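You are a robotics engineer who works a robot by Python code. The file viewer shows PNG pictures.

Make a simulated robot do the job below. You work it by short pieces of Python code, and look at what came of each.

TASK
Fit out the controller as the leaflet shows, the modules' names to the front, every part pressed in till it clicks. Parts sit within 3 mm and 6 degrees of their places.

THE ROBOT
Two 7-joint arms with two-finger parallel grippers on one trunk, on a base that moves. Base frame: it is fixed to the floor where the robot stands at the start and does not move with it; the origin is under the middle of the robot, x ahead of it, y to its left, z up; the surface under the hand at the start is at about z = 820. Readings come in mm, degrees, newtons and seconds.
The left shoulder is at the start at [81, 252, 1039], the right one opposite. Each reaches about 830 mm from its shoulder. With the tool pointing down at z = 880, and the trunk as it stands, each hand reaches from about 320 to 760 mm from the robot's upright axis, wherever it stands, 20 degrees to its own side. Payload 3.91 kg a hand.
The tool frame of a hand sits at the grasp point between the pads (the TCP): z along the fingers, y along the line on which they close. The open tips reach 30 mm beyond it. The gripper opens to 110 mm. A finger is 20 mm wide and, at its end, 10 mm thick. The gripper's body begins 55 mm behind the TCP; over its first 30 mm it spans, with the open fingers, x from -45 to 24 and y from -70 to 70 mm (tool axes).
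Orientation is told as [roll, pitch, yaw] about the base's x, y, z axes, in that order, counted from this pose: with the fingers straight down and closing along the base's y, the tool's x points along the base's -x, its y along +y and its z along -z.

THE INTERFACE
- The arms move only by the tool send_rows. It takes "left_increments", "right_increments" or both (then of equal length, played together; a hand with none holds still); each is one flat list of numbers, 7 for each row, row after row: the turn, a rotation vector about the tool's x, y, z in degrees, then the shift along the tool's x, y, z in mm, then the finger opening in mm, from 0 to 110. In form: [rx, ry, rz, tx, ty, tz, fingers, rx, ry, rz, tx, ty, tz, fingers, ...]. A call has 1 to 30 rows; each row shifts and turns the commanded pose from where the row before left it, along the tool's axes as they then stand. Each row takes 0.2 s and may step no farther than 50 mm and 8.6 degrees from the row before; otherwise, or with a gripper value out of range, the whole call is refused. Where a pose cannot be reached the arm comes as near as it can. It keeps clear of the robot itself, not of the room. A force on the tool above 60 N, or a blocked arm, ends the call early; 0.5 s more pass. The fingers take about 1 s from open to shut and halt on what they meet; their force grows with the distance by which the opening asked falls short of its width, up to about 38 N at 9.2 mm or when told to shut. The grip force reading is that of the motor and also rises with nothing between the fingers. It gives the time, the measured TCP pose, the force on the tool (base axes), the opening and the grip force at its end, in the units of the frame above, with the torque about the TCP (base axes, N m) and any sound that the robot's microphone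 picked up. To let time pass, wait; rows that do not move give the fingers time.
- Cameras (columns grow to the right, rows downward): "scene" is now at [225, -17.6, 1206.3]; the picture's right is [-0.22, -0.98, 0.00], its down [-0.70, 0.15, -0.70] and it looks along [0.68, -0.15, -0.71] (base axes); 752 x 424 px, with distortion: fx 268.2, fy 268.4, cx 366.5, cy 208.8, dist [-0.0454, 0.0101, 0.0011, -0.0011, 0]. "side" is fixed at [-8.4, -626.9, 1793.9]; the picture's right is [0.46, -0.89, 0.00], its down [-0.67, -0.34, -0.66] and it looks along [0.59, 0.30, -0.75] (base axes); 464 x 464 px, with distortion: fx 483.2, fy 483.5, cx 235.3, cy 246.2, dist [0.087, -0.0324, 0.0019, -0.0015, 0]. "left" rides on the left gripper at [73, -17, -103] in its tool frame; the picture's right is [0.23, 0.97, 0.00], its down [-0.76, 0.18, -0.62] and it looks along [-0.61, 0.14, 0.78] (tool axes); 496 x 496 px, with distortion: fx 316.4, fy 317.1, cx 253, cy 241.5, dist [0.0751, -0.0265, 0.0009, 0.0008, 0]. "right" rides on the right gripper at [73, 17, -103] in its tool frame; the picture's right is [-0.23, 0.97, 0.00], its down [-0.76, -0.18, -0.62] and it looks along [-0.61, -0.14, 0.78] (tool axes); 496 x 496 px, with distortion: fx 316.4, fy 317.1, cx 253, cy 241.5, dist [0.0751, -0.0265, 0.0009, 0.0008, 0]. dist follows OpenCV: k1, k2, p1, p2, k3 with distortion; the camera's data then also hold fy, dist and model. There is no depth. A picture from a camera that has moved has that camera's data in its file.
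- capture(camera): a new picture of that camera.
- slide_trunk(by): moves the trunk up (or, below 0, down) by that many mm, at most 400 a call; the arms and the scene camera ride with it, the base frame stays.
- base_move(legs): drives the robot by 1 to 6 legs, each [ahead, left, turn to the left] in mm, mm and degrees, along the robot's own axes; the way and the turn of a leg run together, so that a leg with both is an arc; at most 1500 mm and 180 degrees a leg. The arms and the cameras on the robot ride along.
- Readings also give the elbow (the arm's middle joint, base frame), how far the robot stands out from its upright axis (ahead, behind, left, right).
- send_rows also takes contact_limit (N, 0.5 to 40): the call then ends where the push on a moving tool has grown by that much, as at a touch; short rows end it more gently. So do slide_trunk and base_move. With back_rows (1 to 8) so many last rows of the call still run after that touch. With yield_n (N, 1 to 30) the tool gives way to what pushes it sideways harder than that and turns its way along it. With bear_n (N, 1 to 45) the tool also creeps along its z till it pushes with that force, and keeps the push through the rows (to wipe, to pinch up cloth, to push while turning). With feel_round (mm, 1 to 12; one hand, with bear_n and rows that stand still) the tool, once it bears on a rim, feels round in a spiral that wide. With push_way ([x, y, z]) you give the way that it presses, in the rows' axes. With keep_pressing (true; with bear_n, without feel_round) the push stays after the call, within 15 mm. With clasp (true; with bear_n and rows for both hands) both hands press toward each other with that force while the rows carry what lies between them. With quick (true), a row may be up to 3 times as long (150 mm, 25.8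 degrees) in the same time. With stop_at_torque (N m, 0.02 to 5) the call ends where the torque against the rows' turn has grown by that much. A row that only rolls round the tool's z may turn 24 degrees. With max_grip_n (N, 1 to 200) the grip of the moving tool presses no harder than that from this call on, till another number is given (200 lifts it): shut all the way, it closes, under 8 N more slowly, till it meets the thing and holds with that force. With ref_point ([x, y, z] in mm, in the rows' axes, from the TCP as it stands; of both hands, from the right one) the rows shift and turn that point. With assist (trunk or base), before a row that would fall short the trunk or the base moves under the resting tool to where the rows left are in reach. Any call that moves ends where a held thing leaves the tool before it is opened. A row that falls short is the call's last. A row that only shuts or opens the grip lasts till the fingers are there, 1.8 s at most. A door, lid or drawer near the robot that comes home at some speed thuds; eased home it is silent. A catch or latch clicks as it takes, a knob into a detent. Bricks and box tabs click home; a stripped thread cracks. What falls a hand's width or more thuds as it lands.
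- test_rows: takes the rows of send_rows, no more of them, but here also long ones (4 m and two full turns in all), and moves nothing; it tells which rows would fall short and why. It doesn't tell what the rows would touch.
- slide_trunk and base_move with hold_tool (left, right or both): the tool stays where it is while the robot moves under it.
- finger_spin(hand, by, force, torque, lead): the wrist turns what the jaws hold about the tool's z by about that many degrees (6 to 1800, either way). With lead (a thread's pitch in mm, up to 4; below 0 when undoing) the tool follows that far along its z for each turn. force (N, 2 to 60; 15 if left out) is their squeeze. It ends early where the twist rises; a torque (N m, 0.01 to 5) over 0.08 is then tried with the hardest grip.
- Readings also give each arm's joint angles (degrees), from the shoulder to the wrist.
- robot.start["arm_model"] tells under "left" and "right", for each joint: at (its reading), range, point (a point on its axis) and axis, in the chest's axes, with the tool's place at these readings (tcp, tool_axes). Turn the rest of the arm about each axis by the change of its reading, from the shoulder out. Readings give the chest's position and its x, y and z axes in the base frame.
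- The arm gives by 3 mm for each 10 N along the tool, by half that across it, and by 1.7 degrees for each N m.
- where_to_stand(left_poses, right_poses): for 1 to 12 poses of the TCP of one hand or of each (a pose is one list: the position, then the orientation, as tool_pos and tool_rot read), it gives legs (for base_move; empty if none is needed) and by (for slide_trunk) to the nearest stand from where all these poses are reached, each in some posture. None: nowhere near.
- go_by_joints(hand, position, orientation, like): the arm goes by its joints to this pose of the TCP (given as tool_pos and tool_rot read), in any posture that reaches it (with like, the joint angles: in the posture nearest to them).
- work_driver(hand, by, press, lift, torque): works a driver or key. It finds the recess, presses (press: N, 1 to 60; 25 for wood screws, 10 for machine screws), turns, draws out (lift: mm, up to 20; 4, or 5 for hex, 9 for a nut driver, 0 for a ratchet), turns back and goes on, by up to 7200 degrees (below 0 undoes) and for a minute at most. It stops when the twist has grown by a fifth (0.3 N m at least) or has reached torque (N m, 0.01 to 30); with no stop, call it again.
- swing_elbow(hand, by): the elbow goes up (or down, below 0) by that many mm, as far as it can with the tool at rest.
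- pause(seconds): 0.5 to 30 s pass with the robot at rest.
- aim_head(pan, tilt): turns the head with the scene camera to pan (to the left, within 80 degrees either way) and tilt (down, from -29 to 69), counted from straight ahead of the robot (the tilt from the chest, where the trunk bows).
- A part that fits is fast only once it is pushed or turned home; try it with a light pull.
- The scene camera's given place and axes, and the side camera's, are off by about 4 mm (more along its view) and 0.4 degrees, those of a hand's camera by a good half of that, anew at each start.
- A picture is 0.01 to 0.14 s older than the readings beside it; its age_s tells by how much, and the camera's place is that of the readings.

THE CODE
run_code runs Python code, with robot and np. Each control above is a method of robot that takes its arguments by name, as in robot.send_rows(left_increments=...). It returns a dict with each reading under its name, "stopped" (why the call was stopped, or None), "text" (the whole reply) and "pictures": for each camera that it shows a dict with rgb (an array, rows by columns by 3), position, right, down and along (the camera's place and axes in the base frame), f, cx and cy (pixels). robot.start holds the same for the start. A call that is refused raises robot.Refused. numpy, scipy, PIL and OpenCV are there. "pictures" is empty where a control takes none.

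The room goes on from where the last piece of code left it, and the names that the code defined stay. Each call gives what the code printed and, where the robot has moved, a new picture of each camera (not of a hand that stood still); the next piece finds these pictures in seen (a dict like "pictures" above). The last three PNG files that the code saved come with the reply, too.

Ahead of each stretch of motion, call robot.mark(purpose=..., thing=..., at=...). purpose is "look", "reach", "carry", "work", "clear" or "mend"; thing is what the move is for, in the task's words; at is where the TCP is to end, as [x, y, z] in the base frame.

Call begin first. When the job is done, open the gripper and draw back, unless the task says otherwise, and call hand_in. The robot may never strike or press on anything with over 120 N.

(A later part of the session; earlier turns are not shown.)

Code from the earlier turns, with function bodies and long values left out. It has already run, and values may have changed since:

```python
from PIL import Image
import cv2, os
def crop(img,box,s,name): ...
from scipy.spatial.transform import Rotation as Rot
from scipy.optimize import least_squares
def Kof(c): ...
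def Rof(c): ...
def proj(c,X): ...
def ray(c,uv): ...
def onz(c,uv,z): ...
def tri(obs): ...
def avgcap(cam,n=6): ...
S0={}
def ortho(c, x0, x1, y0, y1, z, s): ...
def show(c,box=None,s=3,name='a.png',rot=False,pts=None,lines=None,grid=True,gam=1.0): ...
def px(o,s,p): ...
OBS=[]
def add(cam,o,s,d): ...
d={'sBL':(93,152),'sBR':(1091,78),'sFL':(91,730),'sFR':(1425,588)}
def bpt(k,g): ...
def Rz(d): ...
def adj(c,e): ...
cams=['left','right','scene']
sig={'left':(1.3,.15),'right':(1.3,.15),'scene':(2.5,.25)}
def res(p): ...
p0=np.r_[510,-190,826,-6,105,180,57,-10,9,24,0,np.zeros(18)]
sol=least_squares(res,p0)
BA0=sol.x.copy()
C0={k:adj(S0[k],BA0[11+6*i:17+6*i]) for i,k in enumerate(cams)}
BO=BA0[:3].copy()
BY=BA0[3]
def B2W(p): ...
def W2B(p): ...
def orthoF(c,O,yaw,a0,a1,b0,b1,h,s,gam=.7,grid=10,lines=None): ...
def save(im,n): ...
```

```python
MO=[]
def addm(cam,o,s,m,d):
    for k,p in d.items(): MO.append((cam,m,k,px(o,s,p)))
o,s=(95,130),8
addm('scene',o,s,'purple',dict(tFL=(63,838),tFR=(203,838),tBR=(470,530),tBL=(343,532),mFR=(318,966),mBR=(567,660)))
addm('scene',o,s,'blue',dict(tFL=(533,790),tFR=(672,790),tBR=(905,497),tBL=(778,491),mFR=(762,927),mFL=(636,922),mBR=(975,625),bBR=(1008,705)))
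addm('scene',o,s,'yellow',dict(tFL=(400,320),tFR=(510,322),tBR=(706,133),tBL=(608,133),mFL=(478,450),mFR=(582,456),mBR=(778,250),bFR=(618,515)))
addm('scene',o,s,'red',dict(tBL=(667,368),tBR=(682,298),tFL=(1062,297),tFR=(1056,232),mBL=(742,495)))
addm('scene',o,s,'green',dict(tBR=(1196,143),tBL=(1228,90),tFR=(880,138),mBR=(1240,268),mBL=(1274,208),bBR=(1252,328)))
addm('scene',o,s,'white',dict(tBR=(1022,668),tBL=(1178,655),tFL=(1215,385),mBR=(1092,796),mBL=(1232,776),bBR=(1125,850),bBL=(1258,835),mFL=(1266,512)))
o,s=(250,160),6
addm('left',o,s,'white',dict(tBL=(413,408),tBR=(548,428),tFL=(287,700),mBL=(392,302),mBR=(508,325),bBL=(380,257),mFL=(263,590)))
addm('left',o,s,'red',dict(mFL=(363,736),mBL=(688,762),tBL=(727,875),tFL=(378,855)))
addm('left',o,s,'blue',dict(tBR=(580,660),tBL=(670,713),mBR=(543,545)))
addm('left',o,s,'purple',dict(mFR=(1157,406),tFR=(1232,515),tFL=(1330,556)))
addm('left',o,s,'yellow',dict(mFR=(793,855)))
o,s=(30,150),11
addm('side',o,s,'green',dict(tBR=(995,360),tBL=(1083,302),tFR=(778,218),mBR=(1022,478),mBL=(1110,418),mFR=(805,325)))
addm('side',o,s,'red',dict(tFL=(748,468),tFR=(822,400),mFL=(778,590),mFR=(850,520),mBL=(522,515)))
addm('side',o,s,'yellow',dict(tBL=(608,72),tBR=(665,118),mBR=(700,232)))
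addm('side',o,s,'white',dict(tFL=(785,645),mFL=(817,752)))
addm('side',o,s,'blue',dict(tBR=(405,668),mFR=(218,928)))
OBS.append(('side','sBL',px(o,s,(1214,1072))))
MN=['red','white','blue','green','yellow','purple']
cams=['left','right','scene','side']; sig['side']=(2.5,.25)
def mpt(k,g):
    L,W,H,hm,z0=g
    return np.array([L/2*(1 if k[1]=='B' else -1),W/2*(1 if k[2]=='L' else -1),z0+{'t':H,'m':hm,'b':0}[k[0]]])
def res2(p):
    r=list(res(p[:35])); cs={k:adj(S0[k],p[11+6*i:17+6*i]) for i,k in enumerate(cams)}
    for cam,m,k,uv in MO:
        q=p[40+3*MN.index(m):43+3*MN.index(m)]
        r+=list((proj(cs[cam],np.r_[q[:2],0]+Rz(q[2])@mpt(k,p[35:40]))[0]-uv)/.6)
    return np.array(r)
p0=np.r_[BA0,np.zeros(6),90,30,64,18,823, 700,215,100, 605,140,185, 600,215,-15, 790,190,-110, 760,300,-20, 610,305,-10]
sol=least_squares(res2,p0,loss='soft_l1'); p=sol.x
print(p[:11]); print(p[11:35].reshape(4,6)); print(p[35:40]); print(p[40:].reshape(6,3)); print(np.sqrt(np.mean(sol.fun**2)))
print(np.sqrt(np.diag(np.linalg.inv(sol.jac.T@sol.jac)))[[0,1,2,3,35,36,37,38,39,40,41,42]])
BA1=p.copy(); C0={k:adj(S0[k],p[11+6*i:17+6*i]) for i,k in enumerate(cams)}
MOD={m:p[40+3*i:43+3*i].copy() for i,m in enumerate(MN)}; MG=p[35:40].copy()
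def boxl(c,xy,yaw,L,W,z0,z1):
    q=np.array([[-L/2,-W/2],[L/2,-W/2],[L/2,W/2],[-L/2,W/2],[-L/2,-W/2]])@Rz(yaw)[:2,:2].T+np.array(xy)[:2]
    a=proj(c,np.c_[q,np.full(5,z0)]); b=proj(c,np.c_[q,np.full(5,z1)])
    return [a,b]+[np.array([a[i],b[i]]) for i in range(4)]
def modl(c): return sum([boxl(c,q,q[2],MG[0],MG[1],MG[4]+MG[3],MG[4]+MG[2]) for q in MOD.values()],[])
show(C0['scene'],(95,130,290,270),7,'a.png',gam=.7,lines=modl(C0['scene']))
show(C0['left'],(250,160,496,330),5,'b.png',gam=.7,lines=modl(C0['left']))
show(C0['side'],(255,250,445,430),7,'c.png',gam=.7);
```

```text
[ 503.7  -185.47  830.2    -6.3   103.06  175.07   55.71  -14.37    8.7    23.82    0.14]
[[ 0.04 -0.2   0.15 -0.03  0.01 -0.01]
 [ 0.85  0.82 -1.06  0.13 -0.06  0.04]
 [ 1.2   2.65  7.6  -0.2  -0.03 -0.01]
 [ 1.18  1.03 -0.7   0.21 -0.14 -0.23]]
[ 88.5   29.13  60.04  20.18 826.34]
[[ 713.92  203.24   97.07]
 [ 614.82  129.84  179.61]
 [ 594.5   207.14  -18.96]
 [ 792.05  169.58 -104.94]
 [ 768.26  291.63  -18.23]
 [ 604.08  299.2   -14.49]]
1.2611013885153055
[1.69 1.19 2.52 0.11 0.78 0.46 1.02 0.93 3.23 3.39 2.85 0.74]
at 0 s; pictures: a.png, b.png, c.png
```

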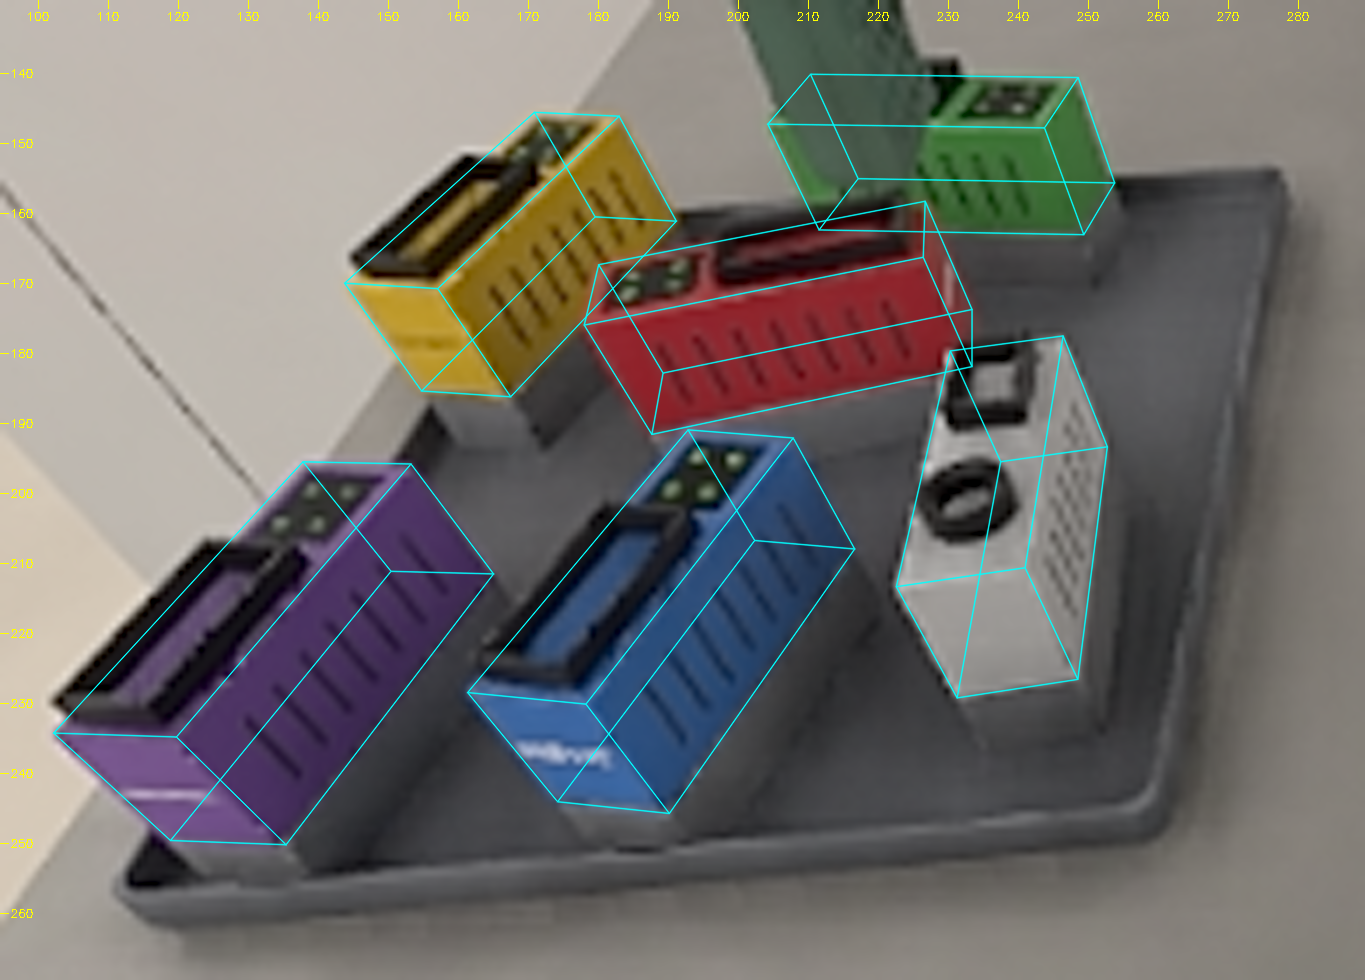

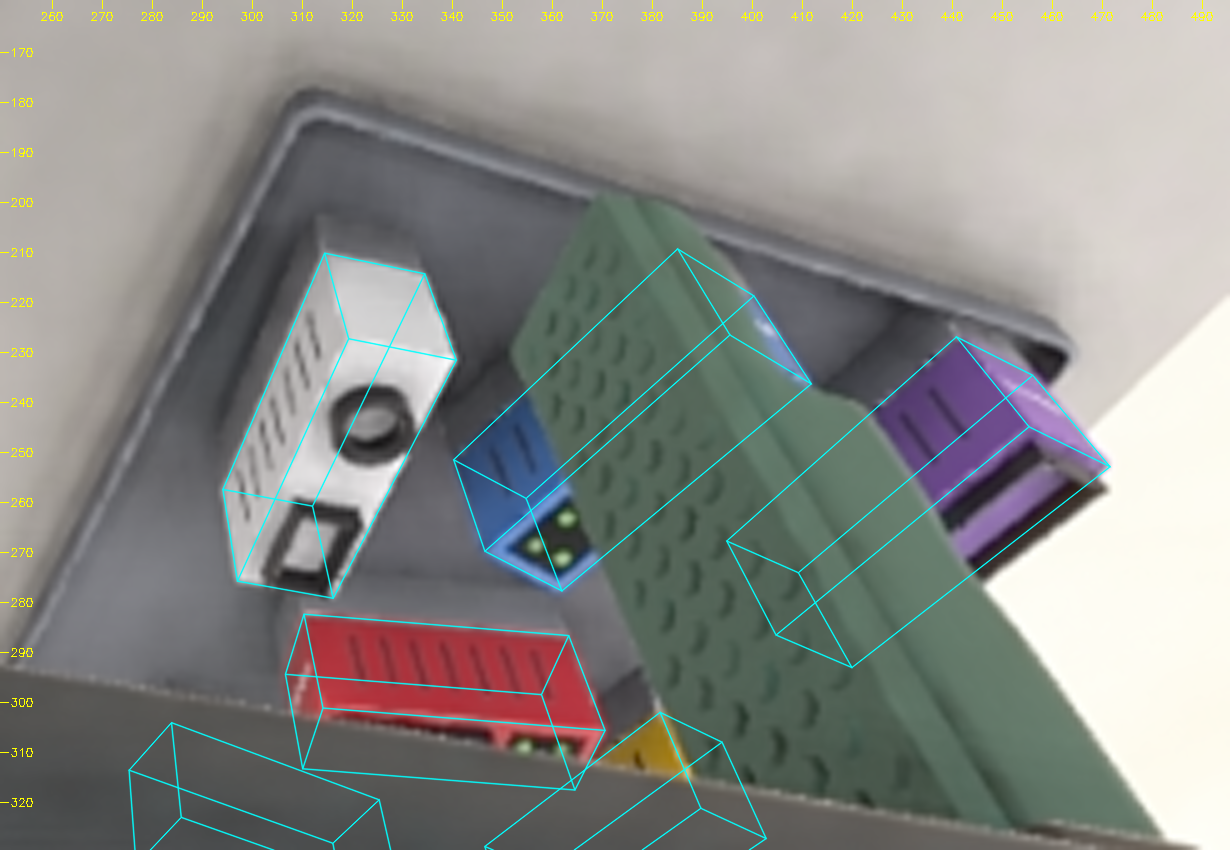

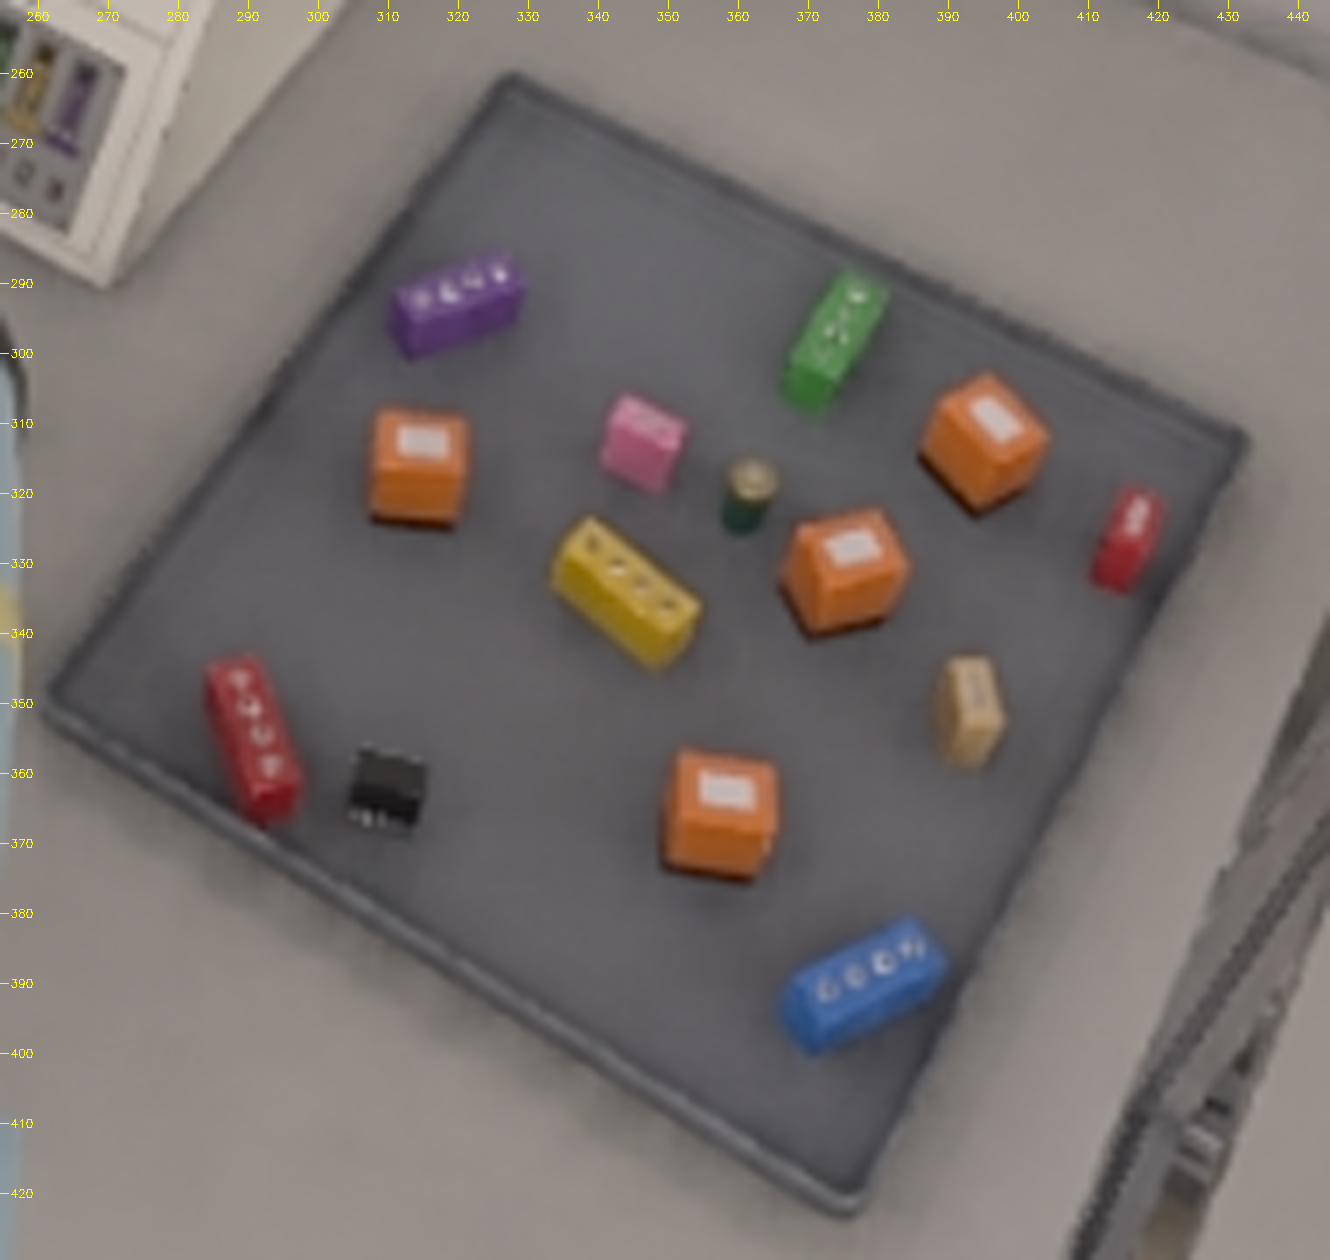

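```python
sc=dict(p_purple=(287,225),p_green=(492,137),rA=(668,115),f_red=(787,145),f_pink=(520,235),batt=(607,240),rB=(752,221),f_tan=(912,275),rC=(465,312),p_yellow=(660,332),rD=(970,404),p_blue=(1163,472),p_red=(678,578),chip=(812,543))
sd=dict(p_purple=(462,285),p_green=(843,322),rA=(995,417),f_red=(1138,515),f_pink=(652,418),batt=(753,478),rB=(853,547),f_tan=(978,690),rC=(423,441),p_yellow=(632,575),rD=(727,790),p_blue=(870,968),p_red=(255,722),chip=(392,772))
SP={}
for k in sc:
    X,e=tri([(C0['scene'],px((475,115),7,sc[k])),(C0['side'],px((255,250),7,sd[k]))]); SP[k]=X; print(k,X,e)
for a,b in [((47,88),(207,58)),((1288,62),(1068,435)),((133,975),(53,692)),((1232,932),(812,1115))]:
    print(tri([(C0['scene'],px((275,15),6,a)),(C0['side'],px((135,105),6,b))]))
save(orthoF(C0['side'],(0,0,0),0,450,850,-800,-400,856,3.3,grid=20),'a.png')
show(C0['scene'],(285,35,490,180),7.5,'b.png',gam=1,grid=False)
show(C0['side'],(140,120,315,295),8,'c.png',gam=1,grid=False);
```

```text
p_purple [ 697.82 -497.75  847.51] [array([-0.1, -0.1]), array([-0. ,  0.2])]
p_green [ 741.57 -617.88  845.79] [array([-0.3, -0.7]), array([-0. ,  0.8])]
rA [ 718.89 -671.62  859.78] [array([0.1, 0.1]), array([ 0. , -0.2])]
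f_red [ 708.21 -722.29  849.7 ] [array([-0.3, -0.5]), array([-0.1,  0.6])]
f_pink [ 672.63 -572.8   850.43] [array([-0.2, -0.3]), array([-0. ,  0.4])]
batt [ 668.79 -608.96  846.03] [array([-0.1, -0.2]), array([-0. ,  0.2])]
rB [ 649.24 -644.5   860.57] [array([0.1, 0.2]), array([ 0. , -0.3])]
f_tan [ 622.33 -692.98  851.12] [array([-0.1, -0.2]), array([-0. ,  0.2])]
rC [ 625.29 -509.56  858.37] [array([0. , 0.1]), array([ 0. , -0.1])]
p_yellow [ 616.16 -585.38  846.32] [array([0., 0.]), array([ 0., -0.])]
rD [ 549.42 -634.58  859.46] [array([0., 0.]), array([ 0., -0.])]
p_blue [ 520.19 -688.39  847.62] [array([-0.1, -0.2]), array([-0. ,  0.2])]
p_red [ 511.43 -498.44  847.82] [array([-0., -0.]), array([-0.,  0.])]
chip [ 512.04 -542.71  852.59] [array([-0.1, -0.1]), array([-0. ,  0.1])]
(array([ 871.63,    9.96, 1080.19]), [array([-0.5, -0.5]), array([0.3, 0.4])])
(array([ 804.55, -406.48, 1084.96]), [array([-0.2, -0.3]), array([0.1, 0.3])])
(array([718.47,  30.41, 826.  ]), [array([-0., -0.]), array([0., 0.])])
(array([ 657.05, -384.05,  825.06]), [array([-0.1, -0.3]), array([-0. ,  0.3])])
at 0 s; pictures: a.png, b.png, c.png
```

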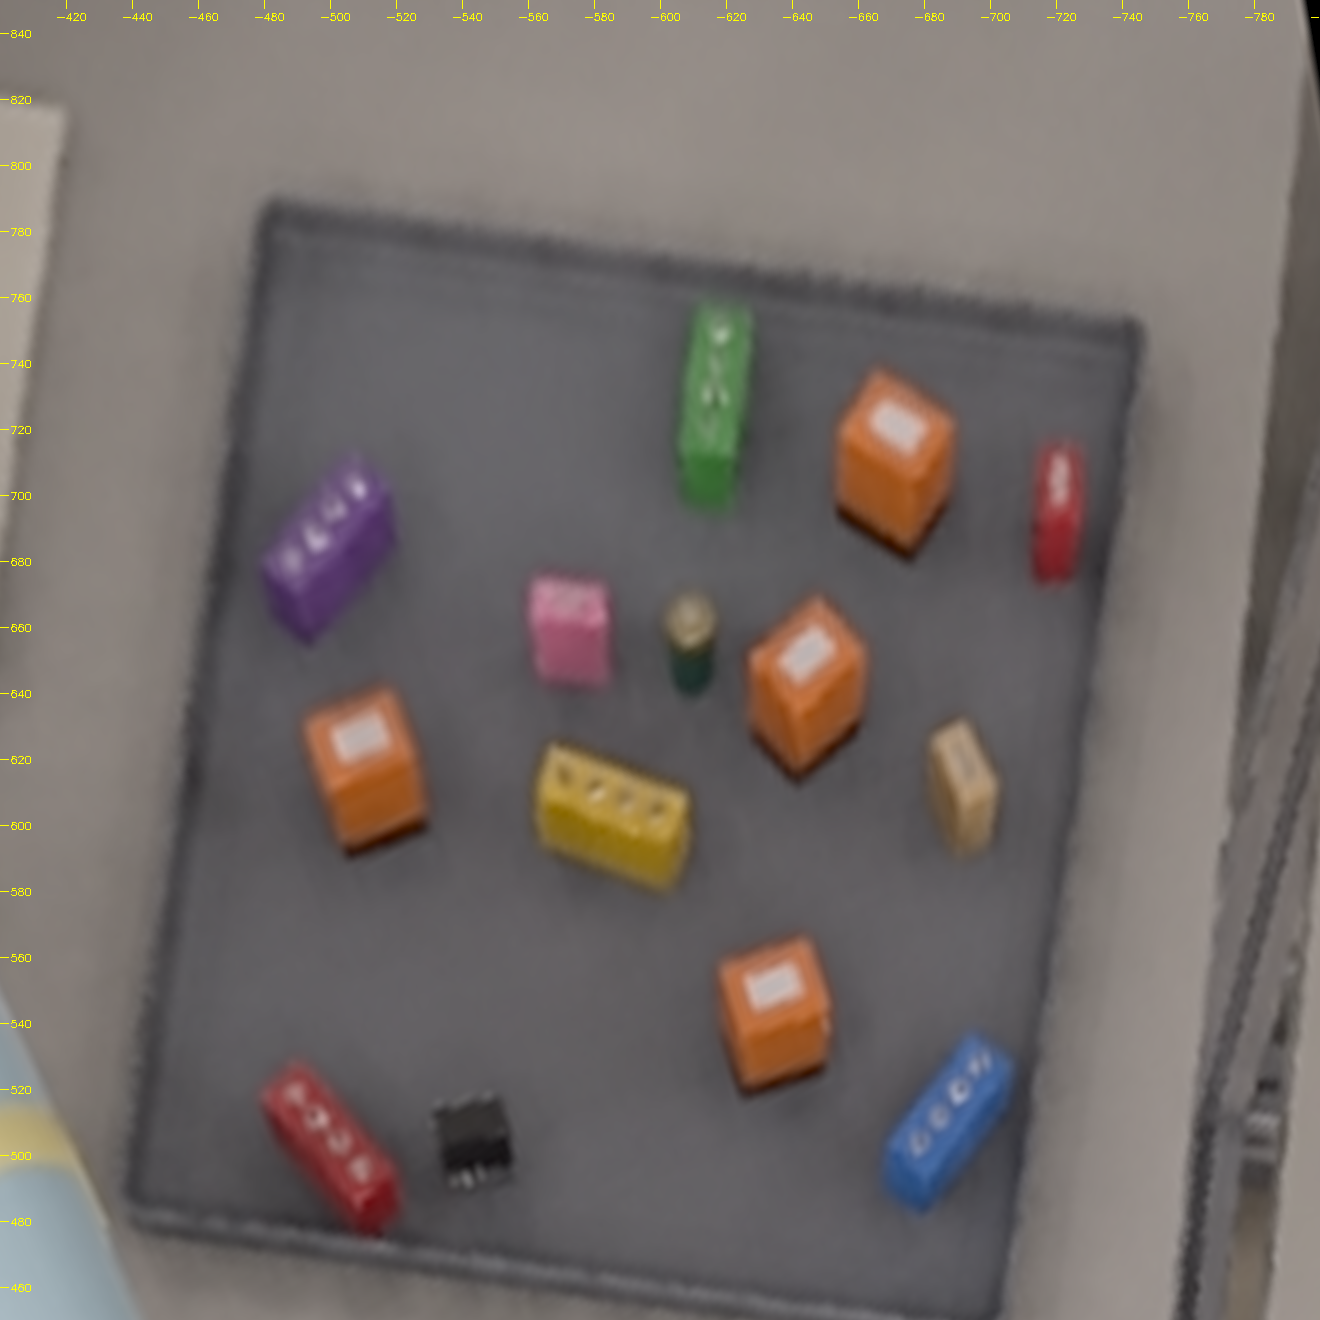

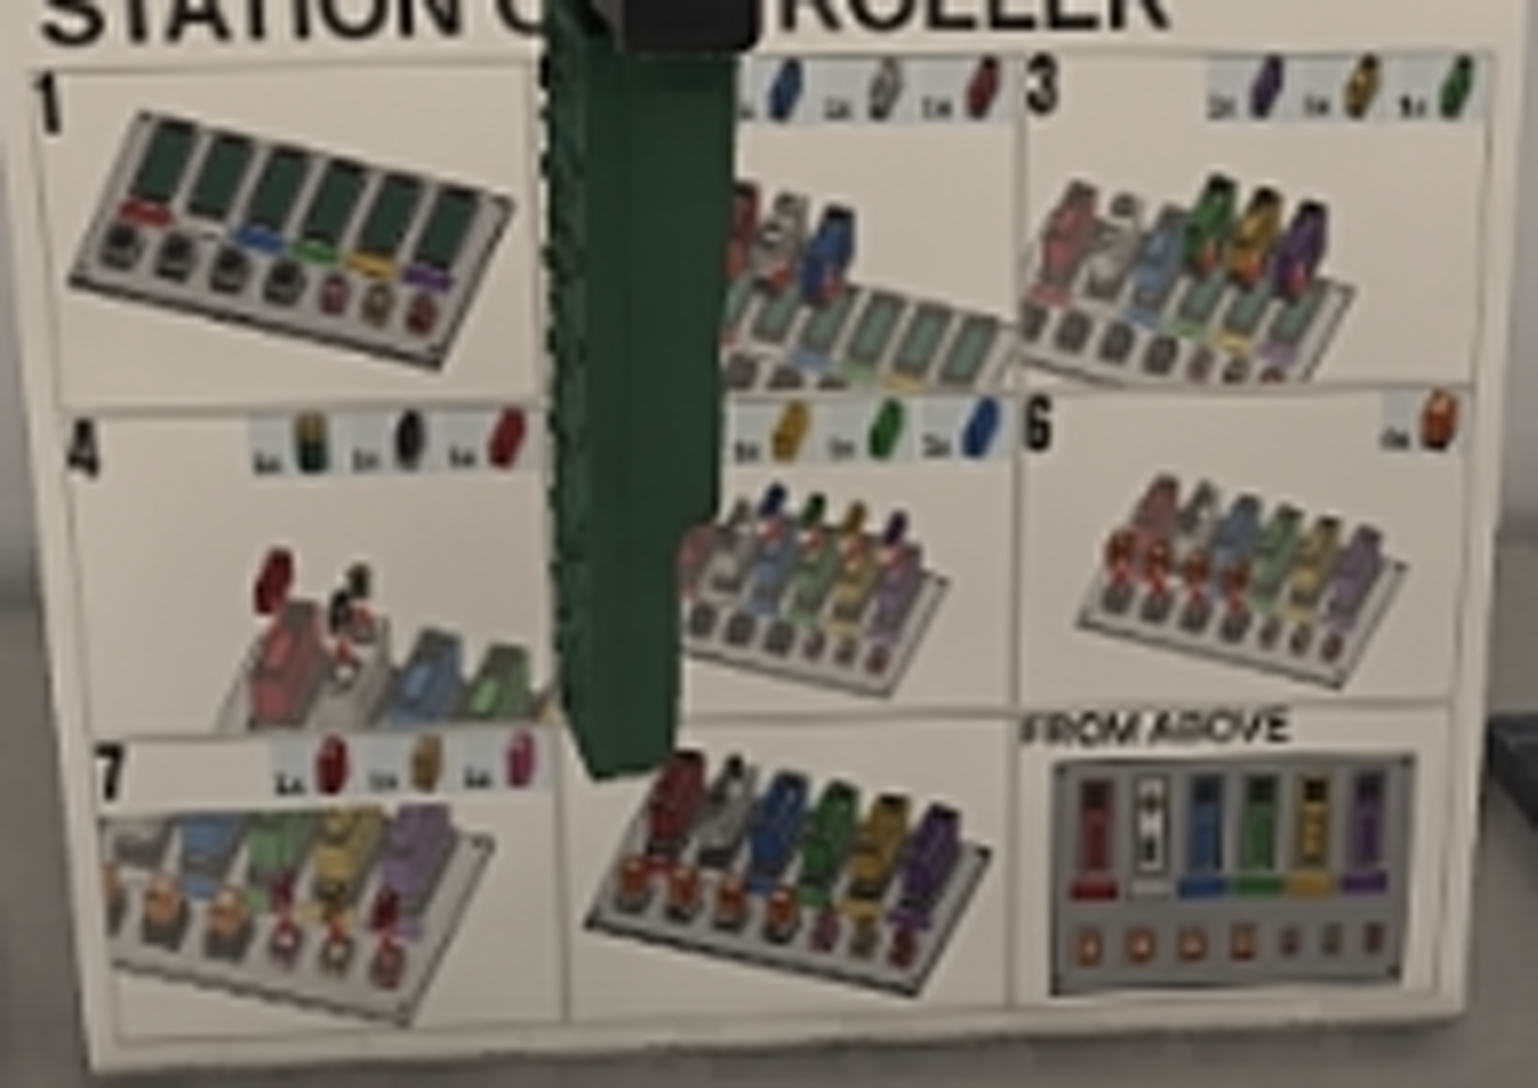

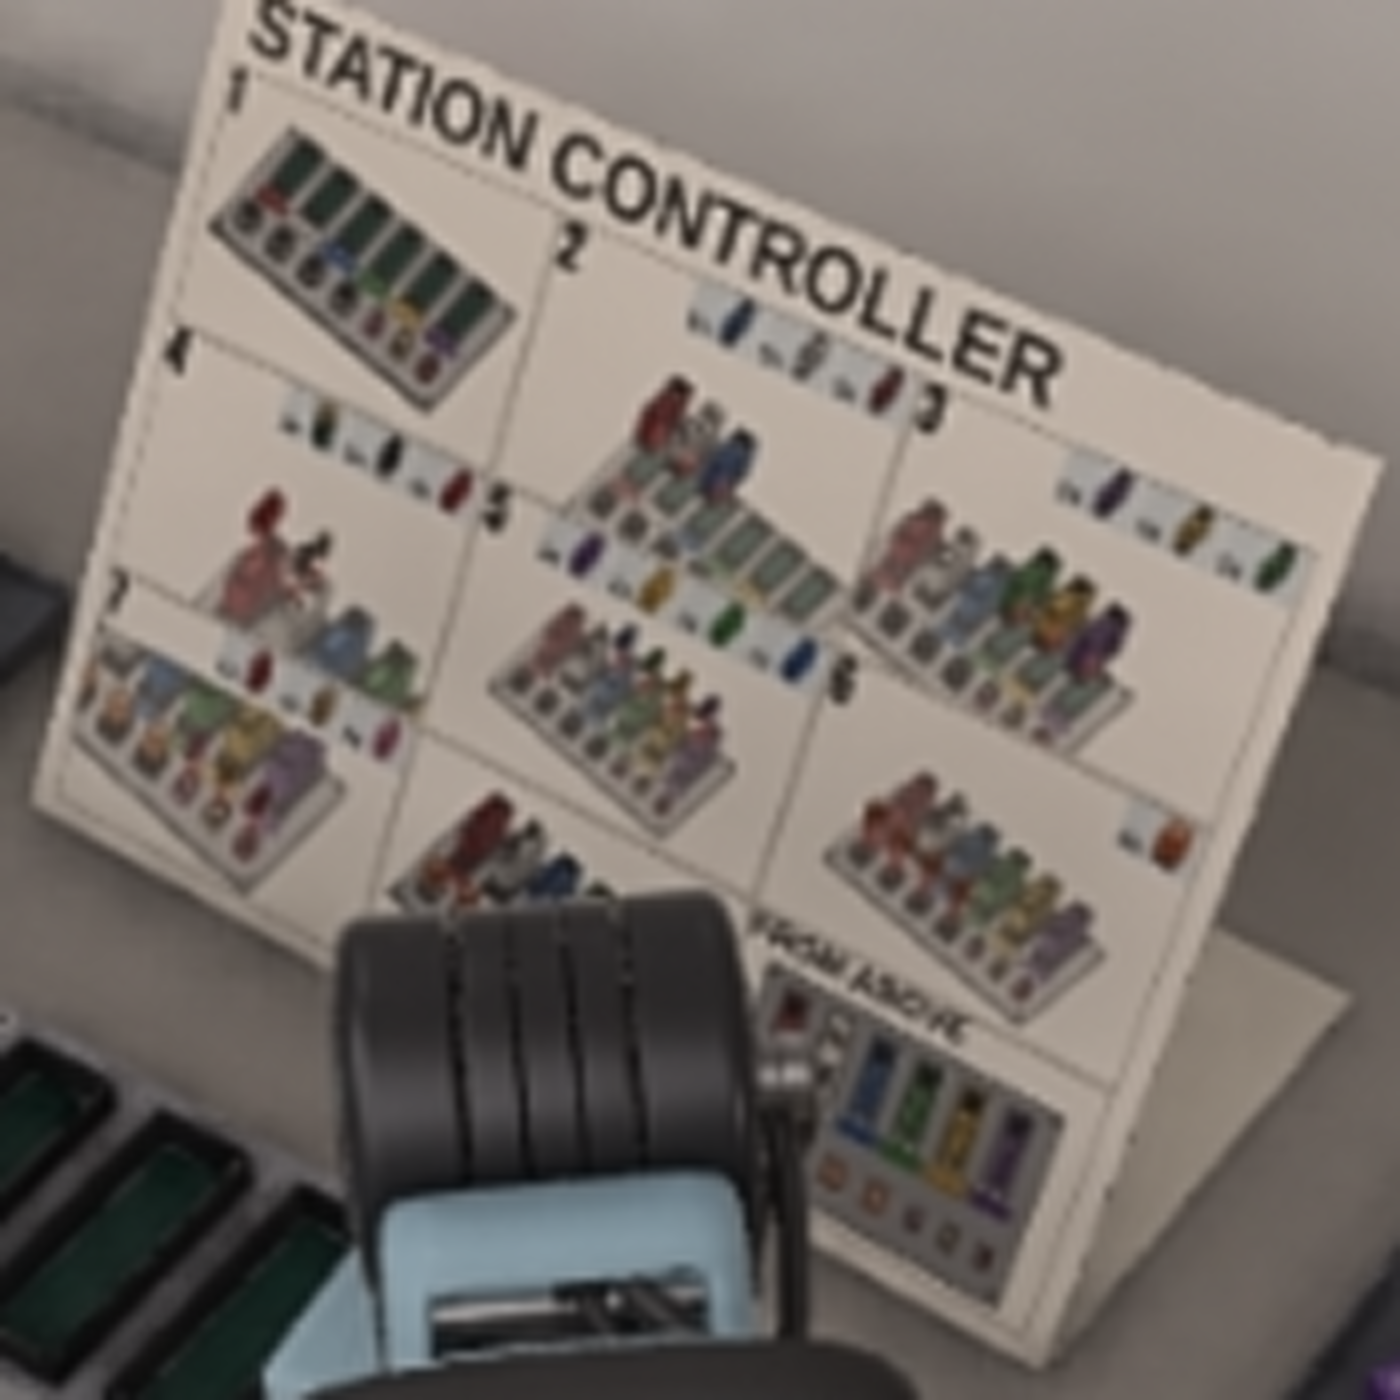

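```python
R0=np.diag([-1.,1,-1])
def Rtool(rpy): return Rot.from_euler('xyz',rpy,degrees=True).as_matrix()@R0
ST=dict(robot.start)
def pose(h,st=None):
    st=st or ST; return np.array(st[h+'_tool_pos'],float),Rtool(st[h+'_tool_rot'])
def toolcam(c,h,st=None):
    p,R=pose(h,st); c=dict(c); c['position']=R.T@(c['position']-p)
    for k in ['right','down','along']: c[k]=R.T@c[k]
    return c
for h in ['left','right']:
    t=toolcam(S0[h],h); print(h,t['position'],t['right'],t['down'],t['along'])
t=toolcam(S0['left'],'left')
for q in [(648,735),(580,715),(530,715),(420,847),(305,850),(190,975),(0,1140),(215,1195),(400,940)]:
    d=ray(t,px((0,0),5,q))[0]; print(q,t['position']+d*(10-t['position'][0])/d[0])
t=toolcam(S0['right'],'right')
for q in [(615,672),(680,648),(775,660),(890,795),(1020,797),(1170,955),(1355,1110),(1110,1295),(1220,1275)]:
    d=ray(t,px((270,30),6,q))[0]; print(q,t['position']+d*(10-t['position'][0])/d[0])
AM=robot.start['arm_model']
def fk(h,q,full=False):
    m=AM[h]; R=np.eye(3); t=np.zeros(3); pts=[]; axs=[]
    for i in range(7):
        a=np.array(m['axis'][i]); a=a/np.linalg.norm(a); p=np.array(m['point'][i])
        pts.append(R@p+t); axs.append(R@a)
        Ri=Rot.from_rotvec(a*np.radians(q[i]-m['at'][i])).as_matrix()
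        t=R@(p-Ri@p)+t; R=R@Ri
    T=np.array(m['tool_axes']).T
    return (R@np.array(m['tcp'])+t,R@T,np.array(pts),np.array(axs))
CH=(np.array(ST['chest position']),np.array(ST['chest axes']).T)
for h in ['left','right']:
    p,R,pts,_=fk(h,ST[h+'_joint angles']); print(CH[0]+CH[1]@p); print(CH[1]@R); print(CH[0]+pts@CH[1].T)
slot=lambda i,h=0:B2W([49.5,(2.5-i)*56,h])
LP=[[714,203,885,0,0,97],[615,130,885,0,0,180],[594,207,885,0,0,-19],[792,170,885,0,0,-105],[768,292,885,0,0,-18],[604,299,885,0,0,-14],[792,170,970,0,0,-105],[768,292,970,0,0,-18],list(slot(0,60))+[0,0,-6],list(slot(5,60))+[0,0,-6],list(slot(5,130))+[0,0,-6]]
RP=[[741,-618,865,0,0,-5],[708,-722,870,0,0,0],[741,-618,950,0,0,-5],[708,-722,950,0,0,0],[511,-498,865,0,0,35],list(B2W([-71,146,65]))+[0,0,-6],list(B2W([-71,146,120]))+[0,0,-6],list(B2W([30,140,100]))+[0,0,-6],list(B2W([30,140,140]))+[0,0,-6],list(B2W([-71,-155,60]))+[0,0,-6]]
LP=[[float(x) for x in p] for p in LP]; RP=[[float(x) for x in p] for p in RP]
print(robot.where_to_stand(left_poses=LP)['text'])
print(robot.where_to_stand(right_poses=RP)['text'])
print(robot.where_to_stand(left_poses=LP,right_poses=RP)['text'])
```

```text
left [  73.8  -17.7 -102.6] [ 0.23  0.97 -0.  ] [-0.76  0.18 -0.62] [-0.61  0.14  0.78]
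right [  72.49   18.03 -102.03] [-0.23  0.97 -0.  ] [-0.76 -0.18 -0.62] [-0.61 -0.14  0.78]
(648, 735) [ 10.   -56.27  28.84]
(580, 715) [ 10.   -61.98  29.69]
(530, 715) [ 10.   -65.24  27.64]
(420, 847) [ 10.   -64.45   3.5 ]
(305, 850) [ 10.   -70.41   0.03]
(190, 975) [ 10.   -69.58 -16.54]
(0, 1140) [ 10.   -70.2  -33.69]
(215, 1195) [ 10.   -59.43 -35.2 ]
(400, 940) [ 10.   -61.04  -8.51]
(615, 672) [10.   55.98 32.53]
(680, 648) [10.   60.82 33.98]
(775, 660) [10.   65.43 28.69]
(890, 795) [10.   64.74  7.32]
(1020, 797) [10.   70.47  3.95]
(1170, 955) [ 10.    69.66 -14.4 ]
(1355, 1110) [ 10.    70.26 -28.77]
(1110, 1295) [ 10.    56.16 -37.92]
(1220, 1275) [ 10.    60.41 -37.77]
[ 431.44   -5.26 1112.22]
[[-1. -0. -0.]
 [-0.  1.  0.]
 [ 0.  0. -1.]]
[[  80.66  181.3  1038.93]
 [  80.66  251.3  1038.93]
 [ 173.92  264.13 1072.3 ]
 [ 390.86  266.78 1162.28]
 [ 422.97  183.56 1213.32]
 [ 431.62   -5.32 1302.24]
 [ 431.56   -5.3  1247.26]]
[ 362.85 -396.59 1084.71]
[[-1. -0.  0.]
 [-0.  1. -0.]
 [-0. -0. -1.]]
[[  80.66 -182.7  1038.93]
 [  80.66 -252.7  1038.93]
 [  78.24 -341.22 1085.14]
 [  99.54 -542.08 1205.  ]
 [ 191.04 -510.19 1239.33]
 [ 362.64 -396.43 1274.62]
 [ 362.69 -396.48 1219.73]]
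legs: [[150.0, -75.0, 0.0], [0.0, 0.0, -30.0]]
by: 0.0
legs: [[150.0, -300.0, 0.0], [0.0, 0.0, 30.0]]
by: 200.0
legs: None
by: None
at 0 s; pictures: scene, side
```

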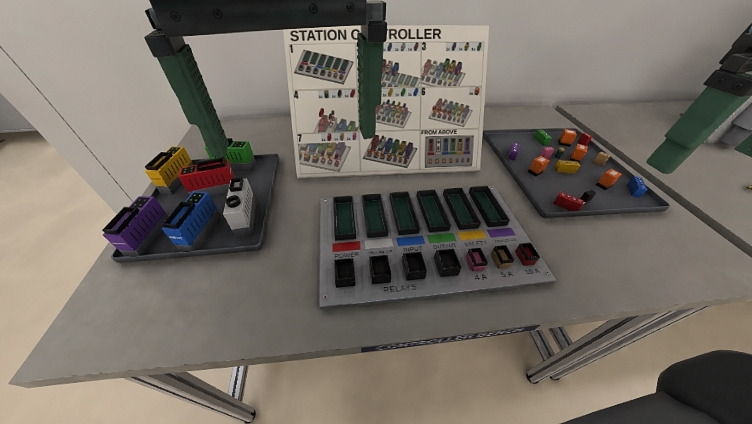

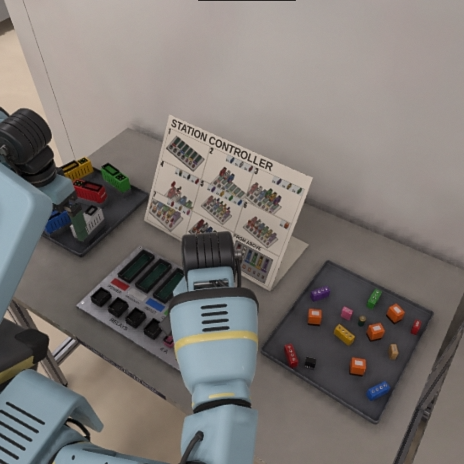

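```python
robot.mark(purpose='look',thing='room for the base at the table',at=[433,-4,1111])
r=robot.aim_head(pan=0,tilt=69); print(r['text']); ST.update({k:v for k,v in r.items() if k!='pictures'})
D0=avgcap('scene',3); print(D0['position'],D0['along'])
show(D0,None,2,'a.png',gam=.7);
```

```text
clock: 1.2
left_tool_pos: [432.8, -3.7, 1111.5]
left_tool_rot: [0.0, 0.0, 0.0]
left_wrist_force: [0.3, -0.2, -0.7]
left_wrist_torque: [-0.02, -0.02, -0.01]
left_finger_gap: 110.1
left_grip_force: 0.0
left_joint angles: [143.3, 7.4, -67.2, 86.3, -70.1, 115.2, -92.5]
left_elbow: [392.1, 269.8, 1162.0]
right_tool_pos: [362.8, -395.6, 1084.8]
right_tool_rot: [0.0, -0.1, 0.1]
right_wrist_force: [0.0, -0.9, 0.1]
right_wrist_torque: [-0.03, -0.03, 0.01]
right_finger_gap: 110.0
right_grip_force: 0.1
right_joint angles: [36.6, 117.6, 23.7, 115.1, 126.7, -99.7, 33.5]
right_elbow: [101.2, -539.6, 1204.6]
trunk travel left (down, up): [-300.0, 214.0]
robot x, y, heading: [-1.8, -0.4, 0.0]
stands out: [485.0, 316.0, 337.0, 621.0]
chest position: [64.0, -0.7, 1050.0]
chest axes: [[0.8328, 0.0, -0.5536], [0.0, 1.0, 0.0], [0.5536, 0.0, 0.8328]]
head pan, tilt: [-1.0, 67.0]
[ 203.8   -1.  1179.7] [ 0.39 -0.01 -0.92]
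at 1 s; pictures: scene, side, a.png
```

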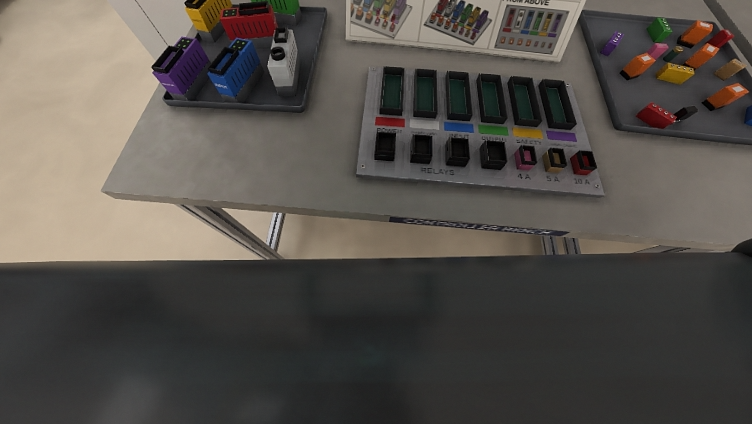

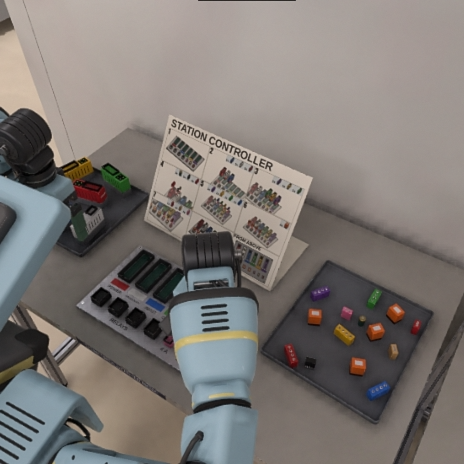

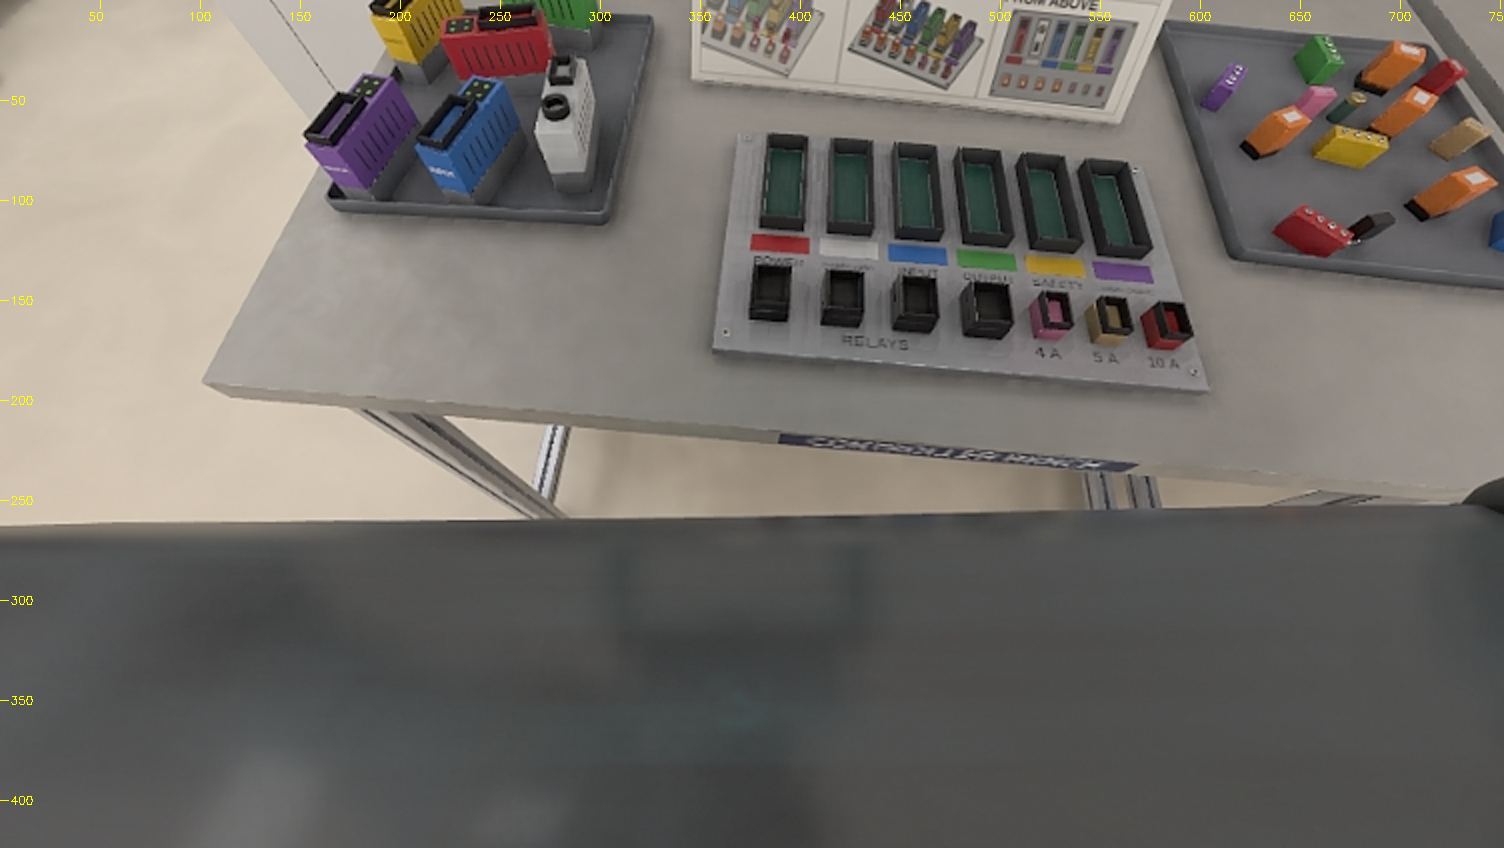

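```python
def ik(h,p,R,q0,qref=None,w=0.02,n=60):
    lo,hi=np.array(AM[h]['range']).T; q=np.array(q0,float)
    for it in range(n):
        t,T,pts,ax=fk(h,q)
        e=np.r_[p-t,200*Rot.from_matrix(R@T.T).as_rotvec()]
        J=np.r_[np.cross(ax,t-pts).T,200*ax.T]
        mid=(lo+hi)/2; x=(q-mid)/((hi-lo)/2)
        g=-x**7*0.3-0.02*x
        Jp=J.T@np.linalg.inv(J@J.T+25*np.eye(6))
        dq=Jp@e+(np.eye(7)-Jp@J)@g*(1 if it<n-6 else 0)
        dq=np.degrees(dq); m=np.abs(dq).max()
        if m>12: dq*=12/m
        q=np.clip(q+dq,lo,hi)
    return q,np.linalg.norm(e)
def chest_at(bx,by,hd):
    return np.array([bx,by,0])+Rz(hd)@np.array([65.8,0,1050]),Rz(hd)@CH[1]
def ikw(h,stand,P,q0,**k):
    c,C=chest_at(*stand); q,e=ik(h,C.T@(np.array(P[:3])-c),C.T@Rtool([0,0,P[-1]]),q0,**k)
    return q,e,c+C@fk(h,q)[2][3]
for stand in [(110,-100,-25),(130,-100,-20),(110,-60,-30)]:
    print(stand); q=np.array(ST['left_joint angles'])
    for n,P in [('red',[714,203,885,97]),('s0',list(slot(0,60))+[-6]),('white',[615,130,885,180]),('white0',[615,130,885,0]),('blue',[594,207,885,-19]),('green',[792,170,885,-105]),('green up',[792,170,980,-105]),('yel',[768,292,885,-18]),('yel up',[768,292,980,-18]),('s5',list(slot(5,60))+[-6]),('s5 up',list(slot(5,130))+[-6])]:
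        q0=q.copy(); q0[6]=0
        q,e,el=ikw('left',stand,P,q0); print('  ',n,q.round(0),round(e,1),el.round(0))
```

```text
(110, -100, -25)
   red [ 93.  89. -52. 105. -89.  97. -42.] 0.0 [ 464.  380. 1039.]
   s0 [128.  59. -87. 132. -84.  94. -88.] 0.0 [ 583.  256. 1054.]
   white [ 89.  93. -49. 130. -85.  94.  63.] 0.0 [ 448.  388. 1051.]
   white0 [  65.   95.  -26.  130.  -84.   91. -118.] 0.0 [ 447.  388. 1064.]
   blue [  75.  115.  -47.  130.  -78.   76. -153.] 0.0 [ 365.  403. 1141.]
   green [116.  74. -74.  86. -93.  98. 112.] 0.0 [ 530.  327. 1032.]
   green up [139.  72. -87.  82. -88. 108. 111.] 0.0 [ 537.  317. 1076.]
   yel [ 105.   87.  -64.   84.  -92.   97. -172.] 16.9 [ 473.  374. 1037.]
   yel up [ 129.   83.  -73.   79.  -94.  112. -172.] 20.8 [ 490.  361. 1054.]
   s5 [133.   9. -95.  91. -81.  87. -79.] 0.0 [ 599.  -27. 1090.]
   s5 up [140.   8. -92.  88. -74.  91. -81.] 0.0 [ 589.  -26. 1132.]
(130, -100, -20)
   red [108.  82. -66. 106. -90.  98. -39.] 0.0 [ 473.  391. 1031.]
   s0 [130.  51. -89. 131. -83.  92. -86.] 0.0 [ 593.  256. 1064.]
   white [107.  84. -65. 130. -86.  97.  66.] 0.0 [ 464.  396. 1034.]
   white0 [ 101.   84.  -59.  130.  -86.   98. -114.] 0.0 [ 465.  396. 1030.]
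   blue [  70.  107.  -38.  132.  -80.   81. -149.] 0.0 [ 377.  422. 1118.]
   green [122.  69. -82.  88. -91.  97. 114.] 0.0 [ 536.  339. 1039.]
   green up [140.  66. -91.  83. -85. 105. 113.] 0.0 [ 541.  329. 1086.]
   yel [ 115.   82.  -73.   86.  -92.   98. -172.] 7.5 [ 477.  388. 1035.]
   yel up [ 135.   78.  -81.   81.  -91.  110. -172.] 10.4 [ 491.  377. 1063.]
   s5 [133.   1. -94.  88. -80.  86. -80.] 0.0 [ 595.  -27. 1092.]
   s5 up [140.   1. -91.  85. -73.  91. -82.] 0.0 [ 585.  -25. 1134.]
(110, -60, -30)
   red [ 78.  96. -41. 110. -85.  91. -37.] 0.0 [ 479.  403. 1065.]
   s0 [128.  59. -87. 132. -84.  94. -82.] 0.0 [ 612.  253. 1054.]
   white [ 83.  96. -45. 133. -83.  91.  69.] 0.0 [ 475.  405. 1066.]
   white0 [  53.  106.  -20.  133.  -79.   79. -113.] 0.0 [ 468.  397. 1126.]
   blue [  79.  119.  -51.  135.  -77.   75. -147.] 0.0 [ 386.  422. 1150.]
   green [107.  79. -65.  92. -93.  99. 117.] 0.0 [ 546.  350. 1026.]
   green up [136.  76. -83.  87. -88. 110. 116.] 0.0 [ 556.  339. 1066.]
   yel [  89.   95.  -52.   90.  -87.   93. -171.] 0.0 [ 480.  402. 1057.]
   yel up [  92.   89.  -35.   86.  -92.  114. -172.] 0.0 [ 501.  389. 1048.]
   s5 [133.   9. -95.  87. -81.  87. -78.] 0.0 [ 604.  -29. 1088.]
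   s5 up [140.   8. -93.  84. -74.  91. -80.] 0.0 [ 595.  -27. 1131.]
at 1 s; pictures: none, as the robot has not moved
```

```python
LOG=[]
def upd(r,quiet=False):
    ST.update({k:v for k,v in r.items() if k!='pictures'}); LOG.append({k:v for k,v in r.items() if k!='pictures'})
    return r
def leg_to(x,y,hd):
    x0,y0,h0=ST['robot x, y, heading']; th=np.radians(hd-h0); d=Rz(-h0)[:2,:2]@np.array([x-x0,y-y0])
    if abs(th)<1e-6: return [float(d[0]),float(d[1]),0.]
    V=np.array([[np.sin(th),-(1-np.cos(th))],[1-np.cos(th),np.sin(th)]])/th
    a=np.linalg.solve(V,d); return [float(a[0]),float(a[1]),float(hd-h0)]
robot.mark(purpose='reach',thing='POWER module (stand at the table)',at=[495,-279,1111])
r=upd(robot.base_move(legs=[leg_to(100,-100,-24)])); print(r['text'])
r=upd(robot.aim_head(pan=35,tilt=50)); print(r['head pan, tilt'])
```

```text
clock: 3.2
left_tool_pos: [495.2, -279.6, 1110.4]
left_tool_rot: [0.0, 0.0, -23.9]
left_wrist_force: [-0.2, 0.0, -0.1]
left_wrist_torque: [0.0, 0.04, 0.03]
left_finger_gap: 110.1
left_grip_force: 0.0
left_joint angles: [143.3, 7.4, -67.2, 86.3, -70.1, 115.2, -92.5]
left_elbow: [566.7, -14.3, 1161.5]
right_tool_pos: [271.4, -609.4, 1084.0]
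right_tool_rot: [0.0, 0.1, -23.9]
right_wrist_force: [0.3, 0.6, -0.8]
right_wrist_torque: [-0.01, 0.01, 0.01]
right_finger_gap: 110.0
right_grip_force: 0.0
right_joint angles: [36.6, 117.6, 23.7, 115.1, 126.7, -99.6, 33.5]
right_elbow: [-27.0, -634.4, 1203.1]
trunk travel left (down, up): [-300.0, 214.0]
robot x, y, heading: [105.2, -100.3, -24.1]
stands out: [485.0, 315.0, 337.0, 621.0]
chest position: [161.1, -126.5, 1049.9]
chest axes: [[0.7605, -0.3391, -0.5538], [0.4073, 0.9133, 0.0002], [0.5057, -0.2257, 0.8327]]
head pan, tilt: [-1.0, 67.0]
[26.5, 54.2]
at 5 s; pictures: scene, right, left, side
```

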